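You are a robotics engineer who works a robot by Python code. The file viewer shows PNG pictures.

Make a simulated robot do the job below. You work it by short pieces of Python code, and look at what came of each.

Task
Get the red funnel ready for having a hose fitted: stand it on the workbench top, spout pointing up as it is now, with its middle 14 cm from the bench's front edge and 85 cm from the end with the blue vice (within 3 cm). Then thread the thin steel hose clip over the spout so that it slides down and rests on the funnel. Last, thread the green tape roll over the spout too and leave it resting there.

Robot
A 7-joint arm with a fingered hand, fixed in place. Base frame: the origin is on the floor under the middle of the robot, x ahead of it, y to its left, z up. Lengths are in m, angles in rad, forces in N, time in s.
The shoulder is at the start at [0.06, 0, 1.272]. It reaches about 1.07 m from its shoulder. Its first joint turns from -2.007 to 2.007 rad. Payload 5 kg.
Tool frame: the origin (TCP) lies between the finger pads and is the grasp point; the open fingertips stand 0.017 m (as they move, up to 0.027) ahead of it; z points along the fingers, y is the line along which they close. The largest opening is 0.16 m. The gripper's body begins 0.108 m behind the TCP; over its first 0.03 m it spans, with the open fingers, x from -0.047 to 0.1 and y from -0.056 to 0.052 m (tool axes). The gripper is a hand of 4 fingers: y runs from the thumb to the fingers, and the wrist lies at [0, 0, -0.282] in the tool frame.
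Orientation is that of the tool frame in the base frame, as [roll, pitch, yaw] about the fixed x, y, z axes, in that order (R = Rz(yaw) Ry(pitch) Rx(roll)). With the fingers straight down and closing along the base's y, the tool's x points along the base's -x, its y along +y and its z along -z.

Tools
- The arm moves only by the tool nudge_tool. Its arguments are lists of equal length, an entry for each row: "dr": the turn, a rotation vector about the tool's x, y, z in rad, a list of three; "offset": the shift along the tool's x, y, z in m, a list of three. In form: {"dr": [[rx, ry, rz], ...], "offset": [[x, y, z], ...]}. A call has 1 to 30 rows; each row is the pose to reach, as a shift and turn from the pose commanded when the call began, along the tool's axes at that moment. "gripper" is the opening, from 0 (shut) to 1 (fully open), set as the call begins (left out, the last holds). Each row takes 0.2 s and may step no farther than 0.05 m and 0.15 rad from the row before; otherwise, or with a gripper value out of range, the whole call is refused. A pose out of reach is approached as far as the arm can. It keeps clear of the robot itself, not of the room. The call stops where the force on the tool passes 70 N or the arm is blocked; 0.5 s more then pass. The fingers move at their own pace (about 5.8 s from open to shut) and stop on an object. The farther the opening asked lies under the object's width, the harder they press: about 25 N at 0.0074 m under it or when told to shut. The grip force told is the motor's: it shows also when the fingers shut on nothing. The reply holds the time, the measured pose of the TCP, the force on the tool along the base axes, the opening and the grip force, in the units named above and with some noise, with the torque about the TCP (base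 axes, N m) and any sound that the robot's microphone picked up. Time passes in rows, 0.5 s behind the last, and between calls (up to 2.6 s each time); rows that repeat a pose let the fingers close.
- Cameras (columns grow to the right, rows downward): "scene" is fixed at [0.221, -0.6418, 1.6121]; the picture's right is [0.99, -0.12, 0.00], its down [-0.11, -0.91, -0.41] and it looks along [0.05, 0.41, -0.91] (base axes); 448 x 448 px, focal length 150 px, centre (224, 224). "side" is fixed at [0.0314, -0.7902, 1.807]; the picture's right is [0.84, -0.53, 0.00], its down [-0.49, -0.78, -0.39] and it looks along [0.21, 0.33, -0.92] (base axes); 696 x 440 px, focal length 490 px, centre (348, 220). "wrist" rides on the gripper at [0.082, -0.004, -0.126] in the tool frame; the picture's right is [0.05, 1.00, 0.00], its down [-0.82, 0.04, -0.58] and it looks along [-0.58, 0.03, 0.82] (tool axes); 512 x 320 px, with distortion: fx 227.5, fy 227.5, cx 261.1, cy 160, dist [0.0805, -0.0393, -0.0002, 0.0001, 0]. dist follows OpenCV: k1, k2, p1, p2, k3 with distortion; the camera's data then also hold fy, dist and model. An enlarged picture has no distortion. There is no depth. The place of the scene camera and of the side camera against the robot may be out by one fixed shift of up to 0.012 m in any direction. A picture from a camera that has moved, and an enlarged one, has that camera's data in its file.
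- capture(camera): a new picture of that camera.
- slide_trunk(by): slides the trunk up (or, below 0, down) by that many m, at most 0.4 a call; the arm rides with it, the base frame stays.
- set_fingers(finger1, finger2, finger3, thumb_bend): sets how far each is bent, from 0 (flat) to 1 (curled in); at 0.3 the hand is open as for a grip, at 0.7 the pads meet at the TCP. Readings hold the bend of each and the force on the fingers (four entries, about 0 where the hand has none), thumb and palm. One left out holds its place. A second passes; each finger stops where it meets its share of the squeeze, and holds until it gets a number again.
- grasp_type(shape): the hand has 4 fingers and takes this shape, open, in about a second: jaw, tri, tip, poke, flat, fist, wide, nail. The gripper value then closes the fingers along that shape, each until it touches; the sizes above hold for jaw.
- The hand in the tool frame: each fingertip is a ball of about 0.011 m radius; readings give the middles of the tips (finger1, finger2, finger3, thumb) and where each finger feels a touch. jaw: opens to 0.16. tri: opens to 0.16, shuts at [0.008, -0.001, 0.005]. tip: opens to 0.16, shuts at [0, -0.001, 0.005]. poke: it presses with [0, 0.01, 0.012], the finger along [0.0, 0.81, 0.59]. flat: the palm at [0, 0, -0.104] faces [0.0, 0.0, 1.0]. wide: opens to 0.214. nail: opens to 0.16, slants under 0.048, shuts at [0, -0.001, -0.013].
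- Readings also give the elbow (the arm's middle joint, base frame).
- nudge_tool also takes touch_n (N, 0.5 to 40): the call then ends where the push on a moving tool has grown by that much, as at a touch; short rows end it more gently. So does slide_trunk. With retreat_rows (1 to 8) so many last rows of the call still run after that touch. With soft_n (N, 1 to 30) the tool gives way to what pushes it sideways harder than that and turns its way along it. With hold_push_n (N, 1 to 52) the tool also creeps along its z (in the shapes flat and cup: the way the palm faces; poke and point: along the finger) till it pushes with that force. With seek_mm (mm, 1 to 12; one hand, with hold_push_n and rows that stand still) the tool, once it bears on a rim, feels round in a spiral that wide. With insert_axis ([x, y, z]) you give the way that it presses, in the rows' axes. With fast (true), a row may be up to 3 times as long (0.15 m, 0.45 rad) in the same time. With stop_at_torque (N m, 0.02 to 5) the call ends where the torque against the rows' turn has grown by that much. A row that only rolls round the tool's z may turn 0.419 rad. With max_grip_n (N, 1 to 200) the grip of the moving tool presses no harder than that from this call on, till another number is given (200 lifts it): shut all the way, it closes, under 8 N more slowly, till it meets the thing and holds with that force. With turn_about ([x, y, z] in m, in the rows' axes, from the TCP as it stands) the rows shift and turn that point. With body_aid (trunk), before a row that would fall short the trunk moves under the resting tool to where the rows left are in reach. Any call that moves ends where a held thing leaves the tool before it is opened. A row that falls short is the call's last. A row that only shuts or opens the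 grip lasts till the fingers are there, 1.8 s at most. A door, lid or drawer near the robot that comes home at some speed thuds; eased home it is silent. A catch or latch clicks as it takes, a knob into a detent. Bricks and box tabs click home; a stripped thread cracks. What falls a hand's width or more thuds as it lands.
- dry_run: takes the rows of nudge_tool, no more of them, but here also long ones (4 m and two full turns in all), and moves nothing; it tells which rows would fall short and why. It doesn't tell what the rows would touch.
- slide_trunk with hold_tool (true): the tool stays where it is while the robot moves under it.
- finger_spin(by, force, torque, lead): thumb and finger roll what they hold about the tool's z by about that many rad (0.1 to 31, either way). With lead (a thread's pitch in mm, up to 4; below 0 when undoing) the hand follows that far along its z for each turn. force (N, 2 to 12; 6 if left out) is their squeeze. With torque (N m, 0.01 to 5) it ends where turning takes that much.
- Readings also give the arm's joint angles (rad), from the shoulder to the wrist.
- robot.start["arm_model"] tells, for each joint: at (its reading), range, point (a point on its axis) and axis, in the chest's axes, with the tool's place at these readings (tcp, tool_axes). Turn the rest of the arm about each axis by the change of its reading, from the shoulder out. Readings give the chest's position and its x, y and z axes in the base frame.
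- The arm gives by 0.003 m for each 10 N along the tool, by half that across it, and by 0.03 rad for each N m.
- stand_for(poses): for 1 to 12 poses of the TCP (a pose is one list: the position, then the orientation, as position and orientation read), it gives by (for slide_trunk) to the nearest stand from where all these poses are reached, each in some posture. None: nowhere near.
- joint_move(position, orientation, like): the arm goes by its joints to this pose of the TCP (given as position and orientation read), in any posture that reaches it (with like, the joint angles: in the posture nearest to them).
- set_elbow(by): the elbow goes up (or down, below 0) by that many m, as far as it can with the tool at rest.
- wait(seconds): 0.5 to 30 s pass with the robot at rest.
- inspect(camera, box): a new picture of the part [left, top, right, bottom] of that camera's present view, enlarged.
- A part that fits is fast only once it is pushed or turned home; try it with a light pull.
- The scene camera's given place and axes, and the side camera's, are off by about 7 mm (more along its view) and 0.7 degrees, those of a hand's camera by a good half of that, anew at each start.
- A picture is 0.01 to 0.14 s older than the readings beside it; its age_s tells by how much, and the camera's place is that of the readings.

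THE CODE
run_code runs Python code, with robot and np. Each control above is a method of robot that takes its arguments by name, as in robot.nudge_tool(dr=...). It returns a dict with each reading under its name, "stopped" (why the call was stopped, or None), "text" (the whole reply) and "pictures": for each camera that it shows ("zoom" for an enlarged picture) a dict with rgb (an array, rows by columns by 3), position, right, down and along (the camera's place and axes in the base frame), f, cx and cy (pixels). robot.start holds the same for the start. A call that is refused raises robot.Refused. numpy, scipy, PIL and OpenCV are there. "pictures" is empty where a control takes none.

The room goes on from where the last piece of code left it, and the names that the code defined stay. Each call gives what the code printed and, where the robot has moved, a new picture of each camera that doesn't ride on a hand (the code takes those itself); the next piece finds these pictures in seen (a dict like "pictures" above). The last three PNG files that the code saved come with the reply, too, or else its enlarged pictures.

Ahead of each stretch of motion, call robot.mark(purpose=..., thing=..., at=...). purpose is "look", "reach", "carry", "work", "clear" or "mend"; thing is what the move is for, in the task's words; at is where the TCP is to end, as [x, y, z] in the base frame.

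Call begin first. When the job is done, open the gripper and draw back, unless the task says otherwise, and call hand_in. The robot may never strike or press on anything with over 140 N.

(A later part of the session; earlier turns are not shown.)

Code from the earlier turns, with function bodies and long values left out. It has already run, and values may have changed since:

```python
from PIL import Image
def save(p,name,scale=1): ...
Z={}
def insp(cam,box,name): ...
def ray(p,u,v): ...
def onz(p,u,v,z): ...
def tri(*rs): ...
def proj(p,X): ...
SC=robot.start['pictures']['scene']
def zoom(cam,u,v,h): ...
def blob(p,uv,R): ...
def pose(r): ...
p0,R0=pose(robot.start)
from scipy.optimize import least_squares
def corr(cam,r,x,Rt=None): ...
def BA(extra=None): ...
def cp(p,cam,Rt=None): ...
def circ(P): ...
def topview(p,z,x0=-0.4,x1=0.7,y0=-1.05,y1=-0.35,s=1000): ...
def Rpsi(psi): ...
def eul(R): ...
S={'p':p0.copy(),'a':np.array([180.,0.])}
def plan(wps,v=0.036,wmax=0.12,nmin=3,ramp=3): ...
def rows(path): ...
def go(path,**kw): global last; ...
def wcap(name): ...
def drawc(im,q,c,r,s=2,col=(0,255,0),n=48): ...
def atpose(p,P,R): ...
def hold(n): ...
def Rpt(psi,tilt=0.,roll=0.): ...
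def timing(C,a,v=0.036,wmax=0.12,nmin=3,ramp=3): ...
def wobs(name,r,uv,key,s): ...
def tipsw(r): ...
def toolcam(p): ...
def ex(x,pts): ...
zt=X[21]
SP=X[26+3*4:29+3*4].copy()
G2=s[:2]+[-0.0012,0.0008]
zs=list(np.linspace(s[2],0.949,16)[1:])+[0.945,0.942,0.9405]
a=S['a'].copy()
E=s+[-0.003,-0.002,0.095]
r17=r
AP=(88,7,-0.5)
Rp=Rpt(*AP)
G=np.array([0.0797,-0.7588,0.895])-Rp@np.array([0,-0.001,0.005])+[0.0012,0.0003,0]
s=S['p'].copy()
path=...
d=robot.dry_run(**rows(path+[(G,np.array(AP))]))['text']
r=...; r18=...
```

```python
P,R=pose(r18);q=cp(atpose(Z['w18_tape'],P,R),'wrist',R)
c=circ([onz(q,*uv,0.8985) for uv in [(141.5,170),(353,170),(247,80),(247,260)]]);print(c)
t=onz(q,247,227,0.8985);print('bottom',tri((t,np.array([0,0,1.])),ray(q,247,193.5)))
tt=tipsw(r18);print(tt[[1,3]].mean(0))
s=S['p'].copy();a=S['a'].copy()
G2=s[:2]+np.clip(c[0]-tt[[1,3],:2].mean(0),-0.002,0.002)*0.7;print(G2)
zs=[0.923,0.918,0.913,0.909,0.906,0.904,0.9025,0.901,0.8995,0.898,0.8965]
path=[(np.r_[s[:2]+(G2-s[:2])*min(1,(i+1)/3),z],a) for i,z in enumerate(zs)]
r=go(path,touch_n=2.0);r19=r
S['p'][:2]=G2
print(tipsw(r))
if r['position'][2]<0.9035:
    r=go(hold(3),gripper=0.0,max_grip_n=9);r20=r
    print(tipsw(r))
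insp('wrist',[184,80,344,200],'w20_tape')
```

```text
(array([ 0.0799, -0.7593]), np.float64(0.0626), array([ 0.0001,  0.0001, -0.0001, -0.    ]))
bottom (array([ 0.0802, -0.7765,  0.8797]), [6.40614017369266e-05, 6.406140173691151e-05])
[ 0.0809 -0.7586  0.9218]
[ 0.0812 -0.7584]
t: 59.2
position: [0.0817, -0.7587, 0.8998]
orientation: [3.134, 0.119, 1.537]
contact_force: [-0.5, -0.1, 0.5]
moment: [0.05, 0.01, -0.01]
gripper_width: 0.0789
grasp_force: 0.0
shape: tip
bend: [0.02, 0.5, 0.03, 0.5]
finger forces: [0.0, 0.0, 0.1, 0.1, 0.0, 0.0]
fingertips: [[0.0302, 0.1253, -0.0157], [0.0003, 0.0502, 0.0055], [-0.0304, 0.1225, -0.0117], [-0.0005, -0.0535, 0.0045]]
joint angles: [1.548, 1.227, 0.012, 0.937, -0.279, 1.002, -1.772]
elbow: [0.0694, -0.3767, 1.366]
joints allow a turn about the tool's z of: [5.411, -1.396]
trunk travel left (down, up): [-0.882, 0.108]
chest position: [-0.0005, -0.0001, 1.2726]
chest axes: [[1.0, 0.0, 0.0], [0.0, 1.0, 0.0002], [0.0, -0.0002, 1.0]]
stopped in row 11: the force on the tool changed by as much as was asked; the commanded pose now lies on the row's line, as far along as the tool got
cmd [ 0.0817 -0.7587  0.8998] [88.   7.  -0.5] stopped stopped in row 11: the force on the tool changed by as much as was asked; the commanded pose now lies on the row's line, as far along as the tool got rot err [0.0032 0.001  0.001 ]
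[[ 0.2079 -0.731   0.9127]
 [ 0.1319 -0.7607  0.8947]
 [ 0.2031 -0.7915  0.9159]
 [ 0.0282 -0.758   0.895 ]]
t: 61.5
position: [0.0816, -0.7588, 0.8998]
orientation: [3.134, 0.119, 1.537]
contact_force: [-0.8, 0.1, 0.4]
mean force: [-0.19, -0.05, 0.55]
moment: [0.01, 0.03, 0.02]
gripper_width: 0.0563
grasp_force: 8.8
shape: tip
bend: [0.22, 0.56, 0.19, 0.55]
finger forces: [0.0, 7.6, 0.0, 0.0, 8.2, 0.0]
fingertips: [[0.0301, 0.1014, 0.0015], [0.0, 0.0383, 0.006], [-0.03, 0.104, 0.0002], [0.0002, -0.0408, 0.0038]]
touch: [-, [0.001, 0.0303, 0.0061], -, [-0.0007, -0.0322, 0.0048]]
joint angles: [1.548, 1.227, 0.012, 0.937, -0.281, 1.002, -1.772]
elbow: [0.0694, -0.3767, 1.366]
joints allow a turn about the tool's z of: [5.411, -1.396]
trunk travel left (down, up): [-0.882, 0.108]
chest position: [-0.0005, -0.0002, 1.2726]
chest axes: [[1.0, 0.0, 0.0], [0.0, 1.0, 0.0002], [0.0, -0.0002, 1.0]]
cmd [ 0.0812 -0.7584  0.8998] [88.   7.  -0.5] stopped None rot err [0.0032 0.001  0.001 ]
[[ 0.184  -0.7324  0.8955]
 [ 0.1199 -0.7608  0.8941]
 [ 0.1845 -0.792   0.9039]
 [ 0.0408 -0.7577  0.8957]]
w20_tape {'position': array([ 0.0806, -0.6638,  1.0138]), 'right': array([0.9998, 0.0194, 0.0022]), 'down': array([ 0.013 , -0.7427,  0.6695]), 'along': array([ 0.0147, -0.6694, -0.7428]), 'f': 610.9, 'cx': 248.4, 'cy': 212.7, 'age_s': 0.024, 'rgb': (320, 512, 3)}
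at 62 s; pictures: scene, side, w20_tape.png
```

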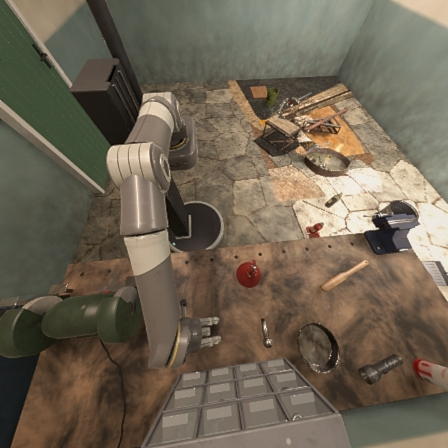

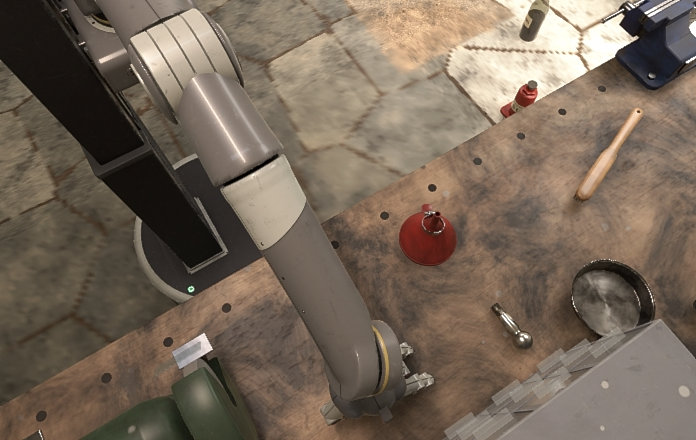

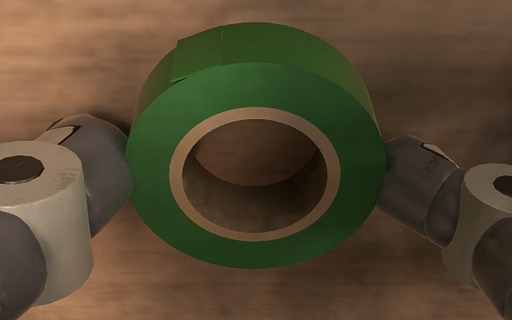

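```python
s=S['p'].copy()
T=np.array([0.3443+0.0013,-0.5718+0.0007,1.046])
robot.mark(purpose='carry',thing='green tape roll',at=[float(x) for x in T])
path=plan([(s+[0,0,0.12],AP),(s+[0.06,0.05,0.24],AP),(T+[-0.05,-0.035,0.07],AP),(T+[0,0,0.04],AP),(T,AP)],v=0.027,ramp=4)
for p,a in path: print(p)
r=go(path);r21=r
insp('wrist',[184,80,344,200],'w21_tape')
insp('side',[390,165,490,265],'s21')
W21=wcap('w21')
```

```text
[ 0.0812 -0.7583  0.903 ]
[ 0.0815 -0.7581  0.9126]
[ 0.0826 -0.7572  0.9285]
[ 0.0858 -0.7547  0.9505]
[ 0.0917 -0.7501  0.9749]
[ 0.1003 -0.7435  0.9981]
[ 0.1114 -0.7352  1.0195]
[ 0.1249 -0.7253  1.0388]
[ 0.1405 -0.7139  1.0555]
[ 0.1579 -0.7014  1.0695]
[ 0.1766 -0.6881  1.0806]
[ 0.1964 -0.6742  1.0891]
[ 0.2167 -0.6599  1.0948]
[ 0.2376 -0.6454  1.098 ]
[ 0.2586 -0.6309  1.0987]
[ 0.2796 -0.6164  1.0967]
[ 0.3002 -0.6022  1.0918]
[ 0.3201 -0.5886  1.0831]
[ 0.3355 -0.578   1.0711]
[ 0.3434 -0.5726  1.0584]
[ 0.3455 -0.5712  1.0492]
[ 0.3456 -0.5711  1.046 ]
t: 66.3
position: [0.3451, -0.5709, 1.0465]
orientation: [3.134, 0.119, 1.536]
contact_force: [-0.2, -0.5, 0.8]
moment: [0.04, 0.0, 0.05]
gripper_width: 0.0563
grasp_force: 9.2
shape: tip
bend: [0.27, 0.56, 0.27, 0.55]
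finger forces: [0.0, 7.7, 0.0, 0.0, 7.8, 0.0]
fingertips: [[0.0301, 0.0949, 0.005], [0.0, 0.0383, 0.006], [-0.0296, 0.0948, 0.0036], [0.0002, -0.0408, 0.0038]]
touch: [-, [0.0011, 0.0298, 0.0061], -, [-0.001, -0.0312, 0.0036]]
joint angles: [1.075, 0.7, -0.014, 1.557, -0.3, 0.906, -1.25]
elbow: [0.1935, -0.2446, 1.5443]
joints allow a turn about the tool's z of: [5.76, -2.094]
trunk travel left (down, up): [-0.882, 0.108]
chest position: [-0.0004, -0.0001, 1.2726]
chest axes: [[1.0, 0.0, -0.0001], [0.0, 1.0, 0.0002], [0.0001, -0.0002, 1.0]]
cmd [ 0.3456 -0.5711  1.046 ] [88.   7.  -0.5] stopped None rot err [ 0.0032  0.001  -0.    ]
w21_tape {'position': array([ 0.345 , -0.4779,  1.1598]), 'right': array([0.9998, 0.0188, 0.002 ]), 'down': array([ 0.0125, -0.7414,  0.6709]), 'along': array([ 0.0141, -0.6708, -0.7415]), 'f': 610.9, 'cx': 248.4, 'cy': 212.7, 'age_s': 0.021, 'rgb': (320, 512, 3)}
s21 {'position': array([ 0.0314, -0.7902,  1.807 ]), 'right': array([ 0.8449, -0.5349,  0.    ]), 'down': array([-0.4935, -0.7796, -0.3857]), 'along': array([ 0.2063,  0.3259, -0.9226]), 'f': 2157.0, 'cx': -56.8, 'cy': 242.0, 'age_s': 0.017, 'rgb': (440, 696, 3)}
at 66 s; pictures: scene, side, w21_tape.png, s21.png, w21.png
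```

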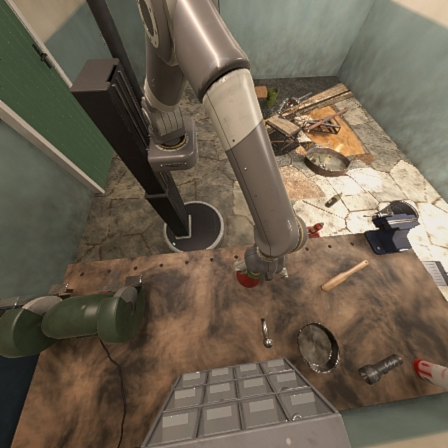

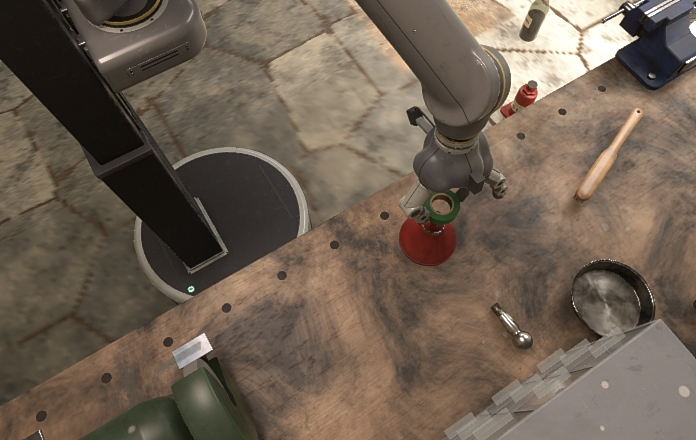

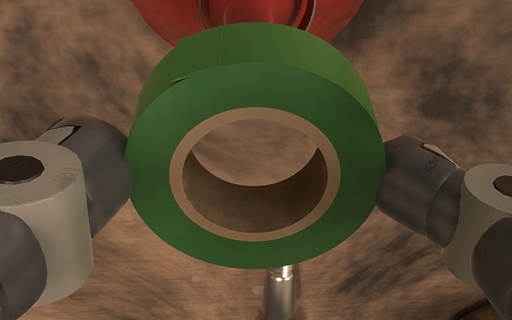

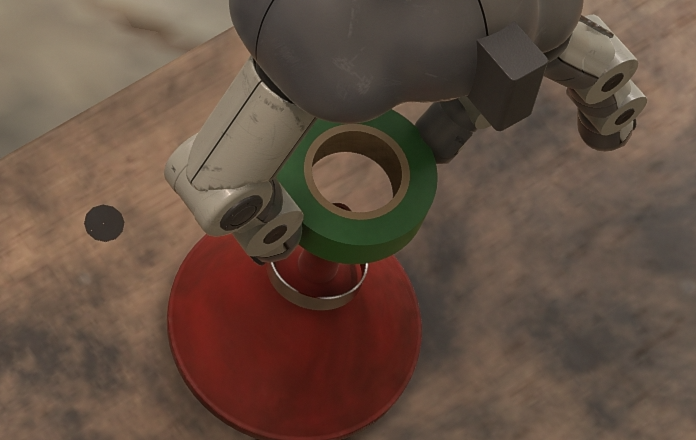

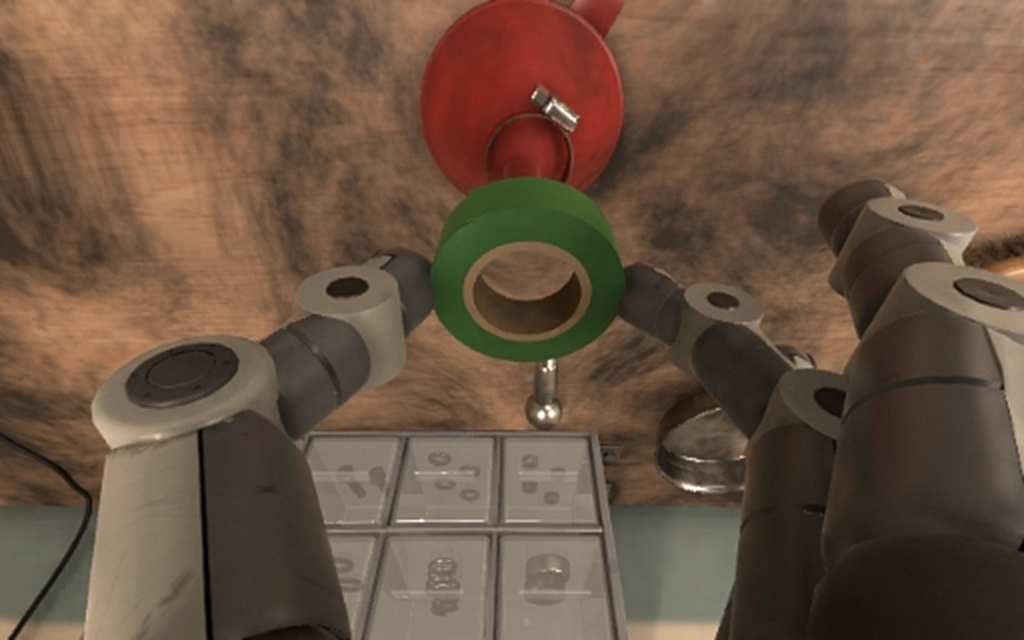

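```python
P,R=pose(r21);q=cp(atpose(Z['w21_tape'],P,R),'wrist',R);zz=P[2]-0.0007
c1=circ([onz(q,*uv,zz) for uv in [(168.5,174),(341,174),(255,107),(255,241)]])
b=cp(Z['s21'],'side');c2=circ([onz(b,*uv,zz) for uv in [(304,171),(410,171),(357,123),(357,219)]])
print(c1,c2,SP)
# pose of the clip on the cone
P_,R_=pose(r17);qa=cp(atpose(Z['w17_clip'],P_,R_),'wrist',R_);qb=cp(Z['s17'],'side')
ob=[(qa,uv) for uv in [(206,142),(317.5,142),(268,86.5),(224,183),(300,184),(220,104)]]+[(qb,uv) for uv in [(293,190),(389,197),(345,231.5),(322,154),(310,220),(376,221)]]
def f(x):
    n=np.array([x[3],x[4],1]);out=[]
    for p,uv in ob:
        o,d=ray(p,*uv);y=o+d*((x[:3]-o)@n)/(d@n);out.append(np.linalg.norm(y-x[:3])-0.0207)
    return out
fs=least_squares(f,[0.345,-0.57,0.948,0,0]);print('clip',fs.x,np.abs(fs.fun).max())
s=S['p'].copy();a=S['a'].copy()
off=SP[:2]-(c1[0]+c2[0])/2;print(off)
if np.linalg.norm(off)<0.005:
    G2=s[:2]+off
    robot.mark(purpose='carry',thing='green tape roll',at=[float(G2[0]),float(G2[1]),0.971])
    zs=list(np.linspace(s[2],0.979,14)[1:])+[0.976,0.974,0.972,0.9705,0.969,0.9675,0.966]
    path=[(np.r_[s[:2]+(G2-s[:2])*min(1,(i+1)/3),z],a) for i,z in enumerate(zs)]
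    r=go(path,touch_n=1.8);r22=r
    S['p'][:2]=G2
    insp('wrist',[184,80,344,220],'w22_tape')
    insp('side',[385,180,485,280],'s22')
```

```text
(array([ 0.3449, -0.5718]), np.float64(0.0418), array([ 0.0001,  0.0001, -0.0001, -0.0001])) (array([ 0.3472, -0.5693]), np.float64(0.041), array([ 0.,  0., -0., -0.])) [ 0.3443 -0.5718  1.0073]
clip [ 0.3495 -0.5679  0.9508  0.0669  0.214 ] 0.0005321570745121761
[-0.0017 -0.0012]
t: 70.6
position: [0.3447, -0.5738, 0.9698]
orientation: [3.134, 0.119, 1.537]
contact_force: [0.5, -0.6, 0.3]
moment: [0.08, -0.01, 0.01]
gripper_width: 0.0563
grasp_force: 8.8
shape: tip
bend: [0.27, 0.57, 0.27, 0.55]
finger forces: [0.0, 8.5, 0.0, 0.0, 8.5, 0.0]
fingertips: [[0.0301, 0.0949, 0.005], [0.0, 0.0383, 0.006], [-0.0296, 0.0948, 0.0036], [0.0002, -0.0408, 0.0038]]
touch: [-, [0.0009, 0.0296, 0.0064], -, [-0.0009, -0.0315, 0.0053]]
joint angles: [1.079, 0.819, -0.014, 1.562, -0.264, 0.759, -1.201]
elbow: [0.2064, -0.2737, 1.5066]
joints allow a turn about the tool's z of: [5.236, -2.269]
trunk travel left (down, up): [-0.882, 0.108]
chest position: [-0.0005, -0.0001, 1.2726]
chest axes: [[1.0, 0.0, 0.0], [0.0, 1.0, 0.0001], [0.0, -0.0001, 1.0]]
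stopped in row 18: the force on the tool changed by as much as was asked; the commanded pose now lies on the row's line, as far along as the tool got
cmd [ 0.3447 -0.5738  0.9698] [88.   7.  -0.5] stopped stopped in row 18: the force on the tool changed by as much as was asked; the commanded pose now lies on the row's line, as far along as the tool got rot err [0.0032 0.001  0.001 ]
w22_tape {'position': array([ 0.3415, -0.4788,  1.0847]), 'right': array([0.9998, 0.0182, 0.0028]), 'down': array([ 0.0116, -0.7422,  0.6701]), 'along': array([ 0.0143, -0.67  , -0.7423]), 'f': 523.9, 'cx': 249.4, 'cy': 182.4, 'age_s': 0.028, 'rgb': (320, 512, 3)}
s22 {'position': array([ 0.0314, -0.7902,  1.807 ]), 'right': array([ 0.8449, -0.5349,  0.    ]), 'down': array([-0.4935, -0.7796, -0.3857]), 'along': array([ 0.2063,  0.3259, -0.9226]), 'f': 2157.0, 'cx': -34.8, 'cy': 176.0, 'age_s': 0.024, 'rgb': (440, 696, 3)}
at 71 s; pictures: scene, side, w22_tape.png, s22.png
```

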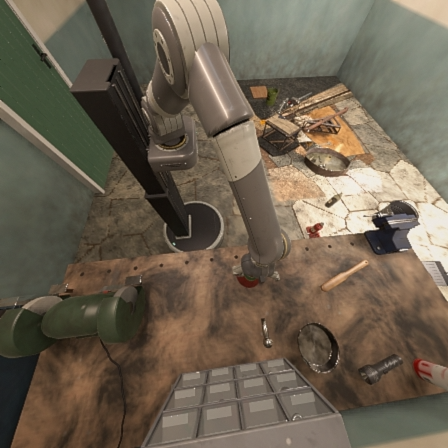

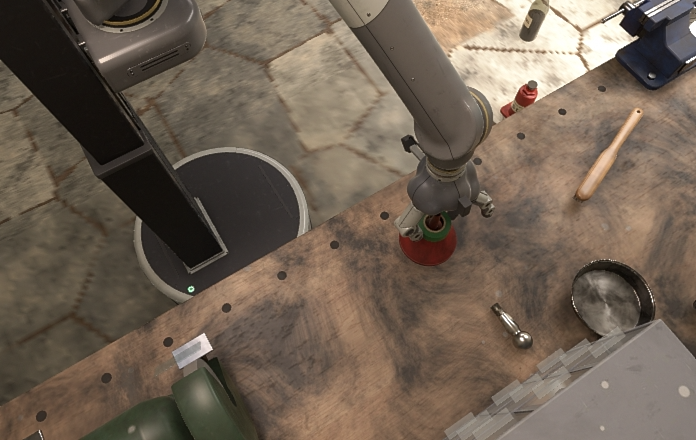

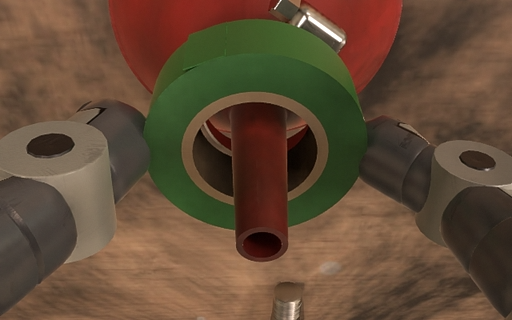

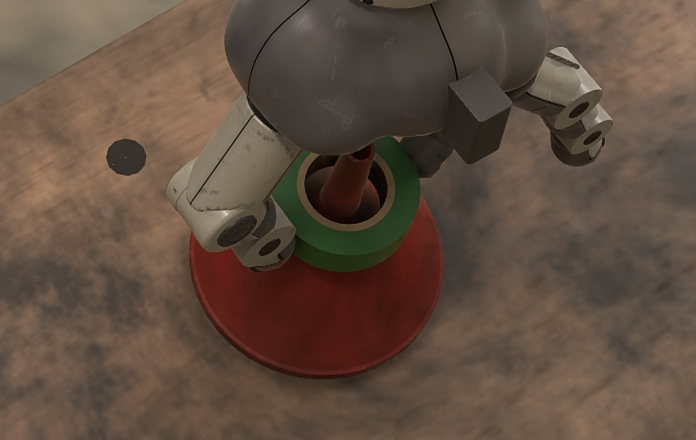

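```python
s=S['p'].copy();a=S['a'].copy()
E=np.array([0.375,-0.49,1.12])
robot.mark(purpose='clear',thing='green tape roll',at=[float(x) for x in E])
path=hold(5)+plan([(s+[0,0,0.08],a),(s+[0,0.005,0.14],a),(E,a)],v=0.022,ramp=3)
r=go(path,gripper=1.0,max_grip_n=200);r23=r
W23=wcap('w23')
insp('side',[385,180,485,280],'s23')
insp('scene',[228,255,268,295],'c23')
uv=proj(W23,[0.344,-0.572,0.94])[0]
insp('wrist',[int(uv[0]-70),int(uv[1]-60),int(uv[0]+70),int(uv[1]+55)],'w23_z')
```

```text
t: 75.8
position: [0.3739, -0.4901, 1.12]
orientation: [3.134, 0.12, 1.536]
contact_force: [0.0, -0.6, 0.1]
moment: [0.03, 0.03, 0.0]
gripper_width: 0.1602
grasp_force: 0.2
shape: tip
bend: [0.03, 0.29, 0.01, 0.3]
finger forces: [0.1, 0.0, 0.0, 0.0, 0.0, 0.1]
fingertips: [[0.0303, 0.1223, -0.012], [0.0, 0.091, 0.0072], [-0.0297, 0.1248, -0.0158], [0.0004, -0.0923, 0.004]]
joint angles: [0.953, 0.475, -0.019, 1.723, -0.335, 0.984, -1.154]
elbow: [0.1809, -0.1753, 1.6017]
joints allow a turn about the tool's z of: [5.934, -2.094]
trunk travel left (down, up): [-0.882, 0.108]
chest position: [-0.0004, -0.0001, 1.2726]
chest axes: [[1.0, 0.0, -0.0001], [0.0, 1.0, 0.0002], [0.0001, -0.0002, 1.0]]
cmd [ 0.375 -0.49   1.12 ] [88.   7.  -0.5] stopped None rot err [ 0.0022  0.001  -0.    ]
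s23 {'position': array([ 0.0314, -0.7902,  1.807 ]), 'right': array([ 0.8449, -0.5349,  0.    ]), 'down': array([-0.4935, -0.7796, -0.3857]), 'along': array([ 0.2063,  0.3259, -0.9226]), 'f': 2157.0, 'cx': -34.8, 'cy': 176.0, 'age_s': 0.02, 'rgb': (440, 696, 3)}
c23 {'position': array([ 0.221 , -0.6418,  1.6121]), 'right': array([ 0.9922, -0.1249,  0.    ]), 'down': array([-0.1139, -0.905 , -0.41  ]), 'along': array([ 0.0512,  0.4068, -0.9121]), 'f': 1681.5, 'cx': -44.8, 'cy': -347.2, 'age_s': 0.015, 'rgb': (448, 448, 3)}
w23_z {'position': array([ 0.375 , -0.3954,  1.2371]), 'right': array([0.9998, 0.0178, 0.0025]), 'down': array([ 0.0115, -0.7408,  0.6716]), 'along': array([ 0.0138, -0.6714, -0.7409]), 'f': 642.5, 'cx': 322.5, 'cy': 297.3, 'age_s': 0.024, 'rgb': (320, 512, 3)}
at 76 s; pictures: scene, side, s23.png, c23.png, w23_z.png
```

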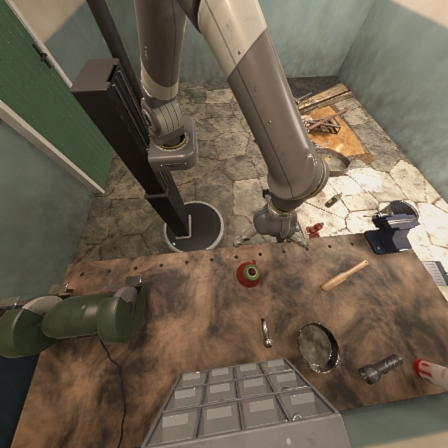

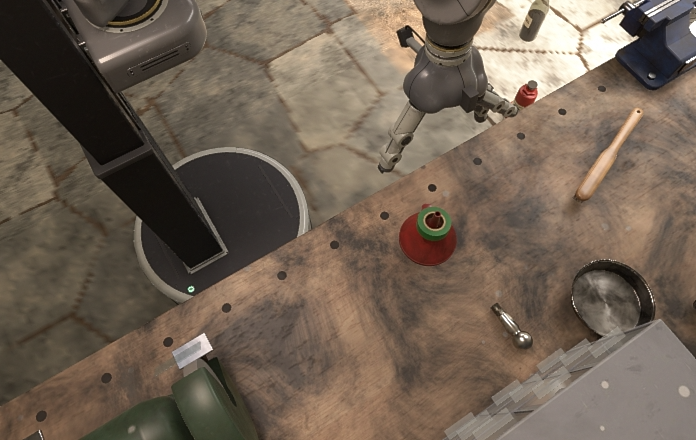

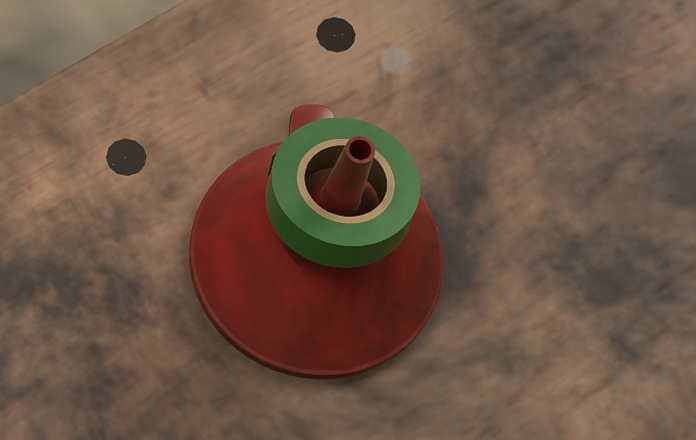

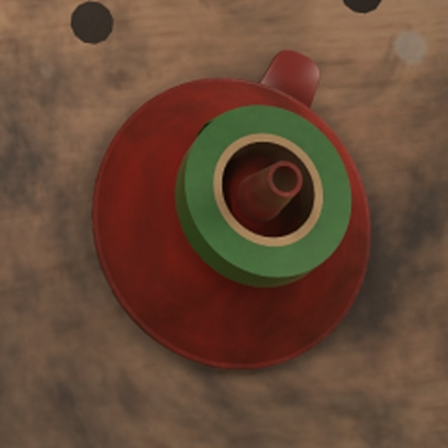

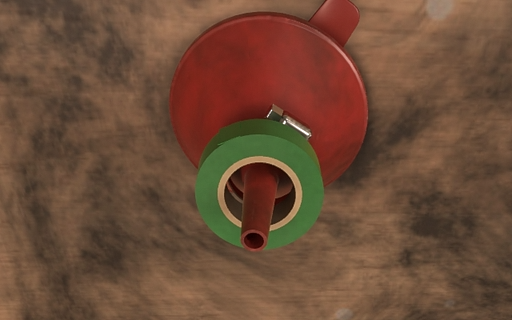

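```python
F,e=tri(ray(cp(Z['s23'],'side'),360,150),ray(cp(Z['c23'],'scene'),284.5,179));print('spout',F,e)
print('rim',circ([onz(cp(Z['c23'],'scene'),*uv,zt+0.004) for uv in [(92,215),(371,235),(230,368),(215,78)]]))
end=[onz(cp(Z['c_end2'],'scene'),*uv,zt) for uv in [(290,82),(328,139)]]+[onz(cp(Z['w_end'],'wrist',R0),*uv,zt) for uv in [(130,200),(180,202)]]
fr=[onz(cp(Z['s23'],'side'),*uv,zt) for uv in [(0,104),(182,0)]]+[onz(cp(Z['w_edge'],'wrist',R0),*uv,zt) for uv in [(212,200),(204,5)]]
print('to end',[round(x[0]-F[0],4) for x in end]);print('to front',[round(x[1]-F[1],4) for x in fr])
now=robot.capture(camera='scene')['pictures']['scene']
Image.fromarray(np.vstack([np.asarray(SC['rgb'])[220:],np.asarray(now['rgb'])[220:]]).astype(np.uint8)).resize((896,912),Image.LANCZOS).save('cmp.png')
```

```text
spout [ 0.3455 -0.5709  1.0061] [5.022883176437049e-05, 5.0228831764642826e-05]
rim (array([ 0.3462, -0.5716]), np.float64(0.1155), array([ 0.0002,  0.0002, -0.0002, -0.0002]))
to end [np.float64(0.8553), np.float64(0.8564), np.float64(0.8507), np.float64(0.8528)]
to front [np.float64(0.1412), np.float64(0.1411), np.float64(0.1409), np.float64(0.1415)]
at 76 s; pictures: cmp.png
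```

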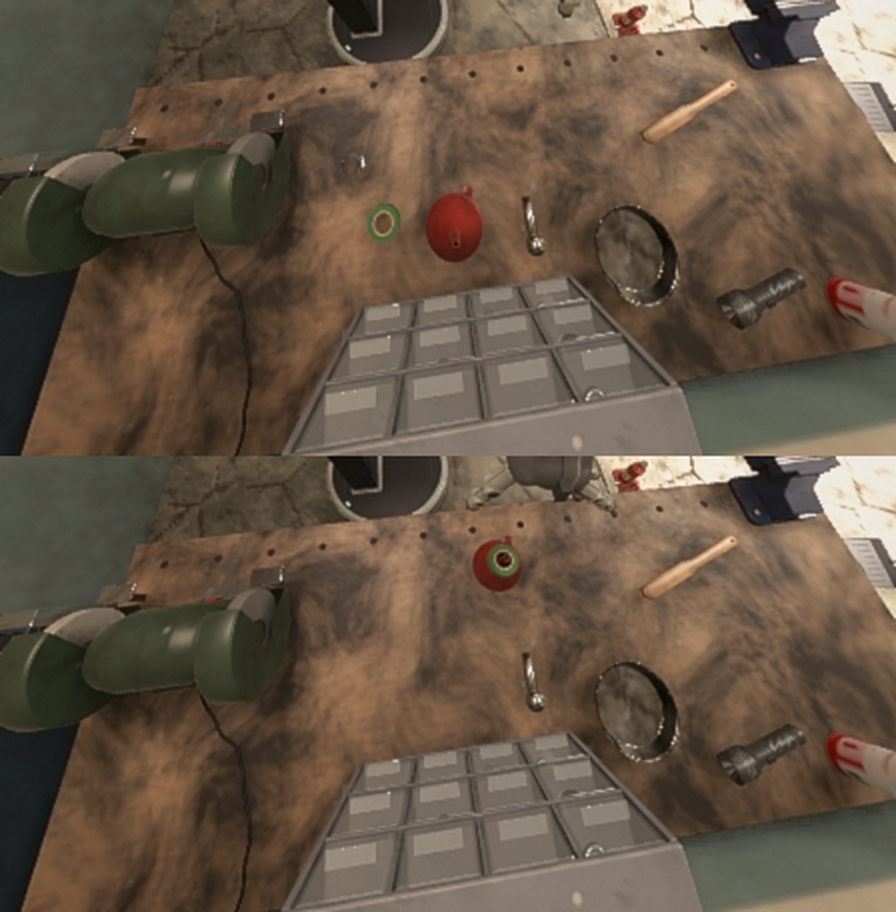

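Request:
hand_in()

```text
Handed in.
```

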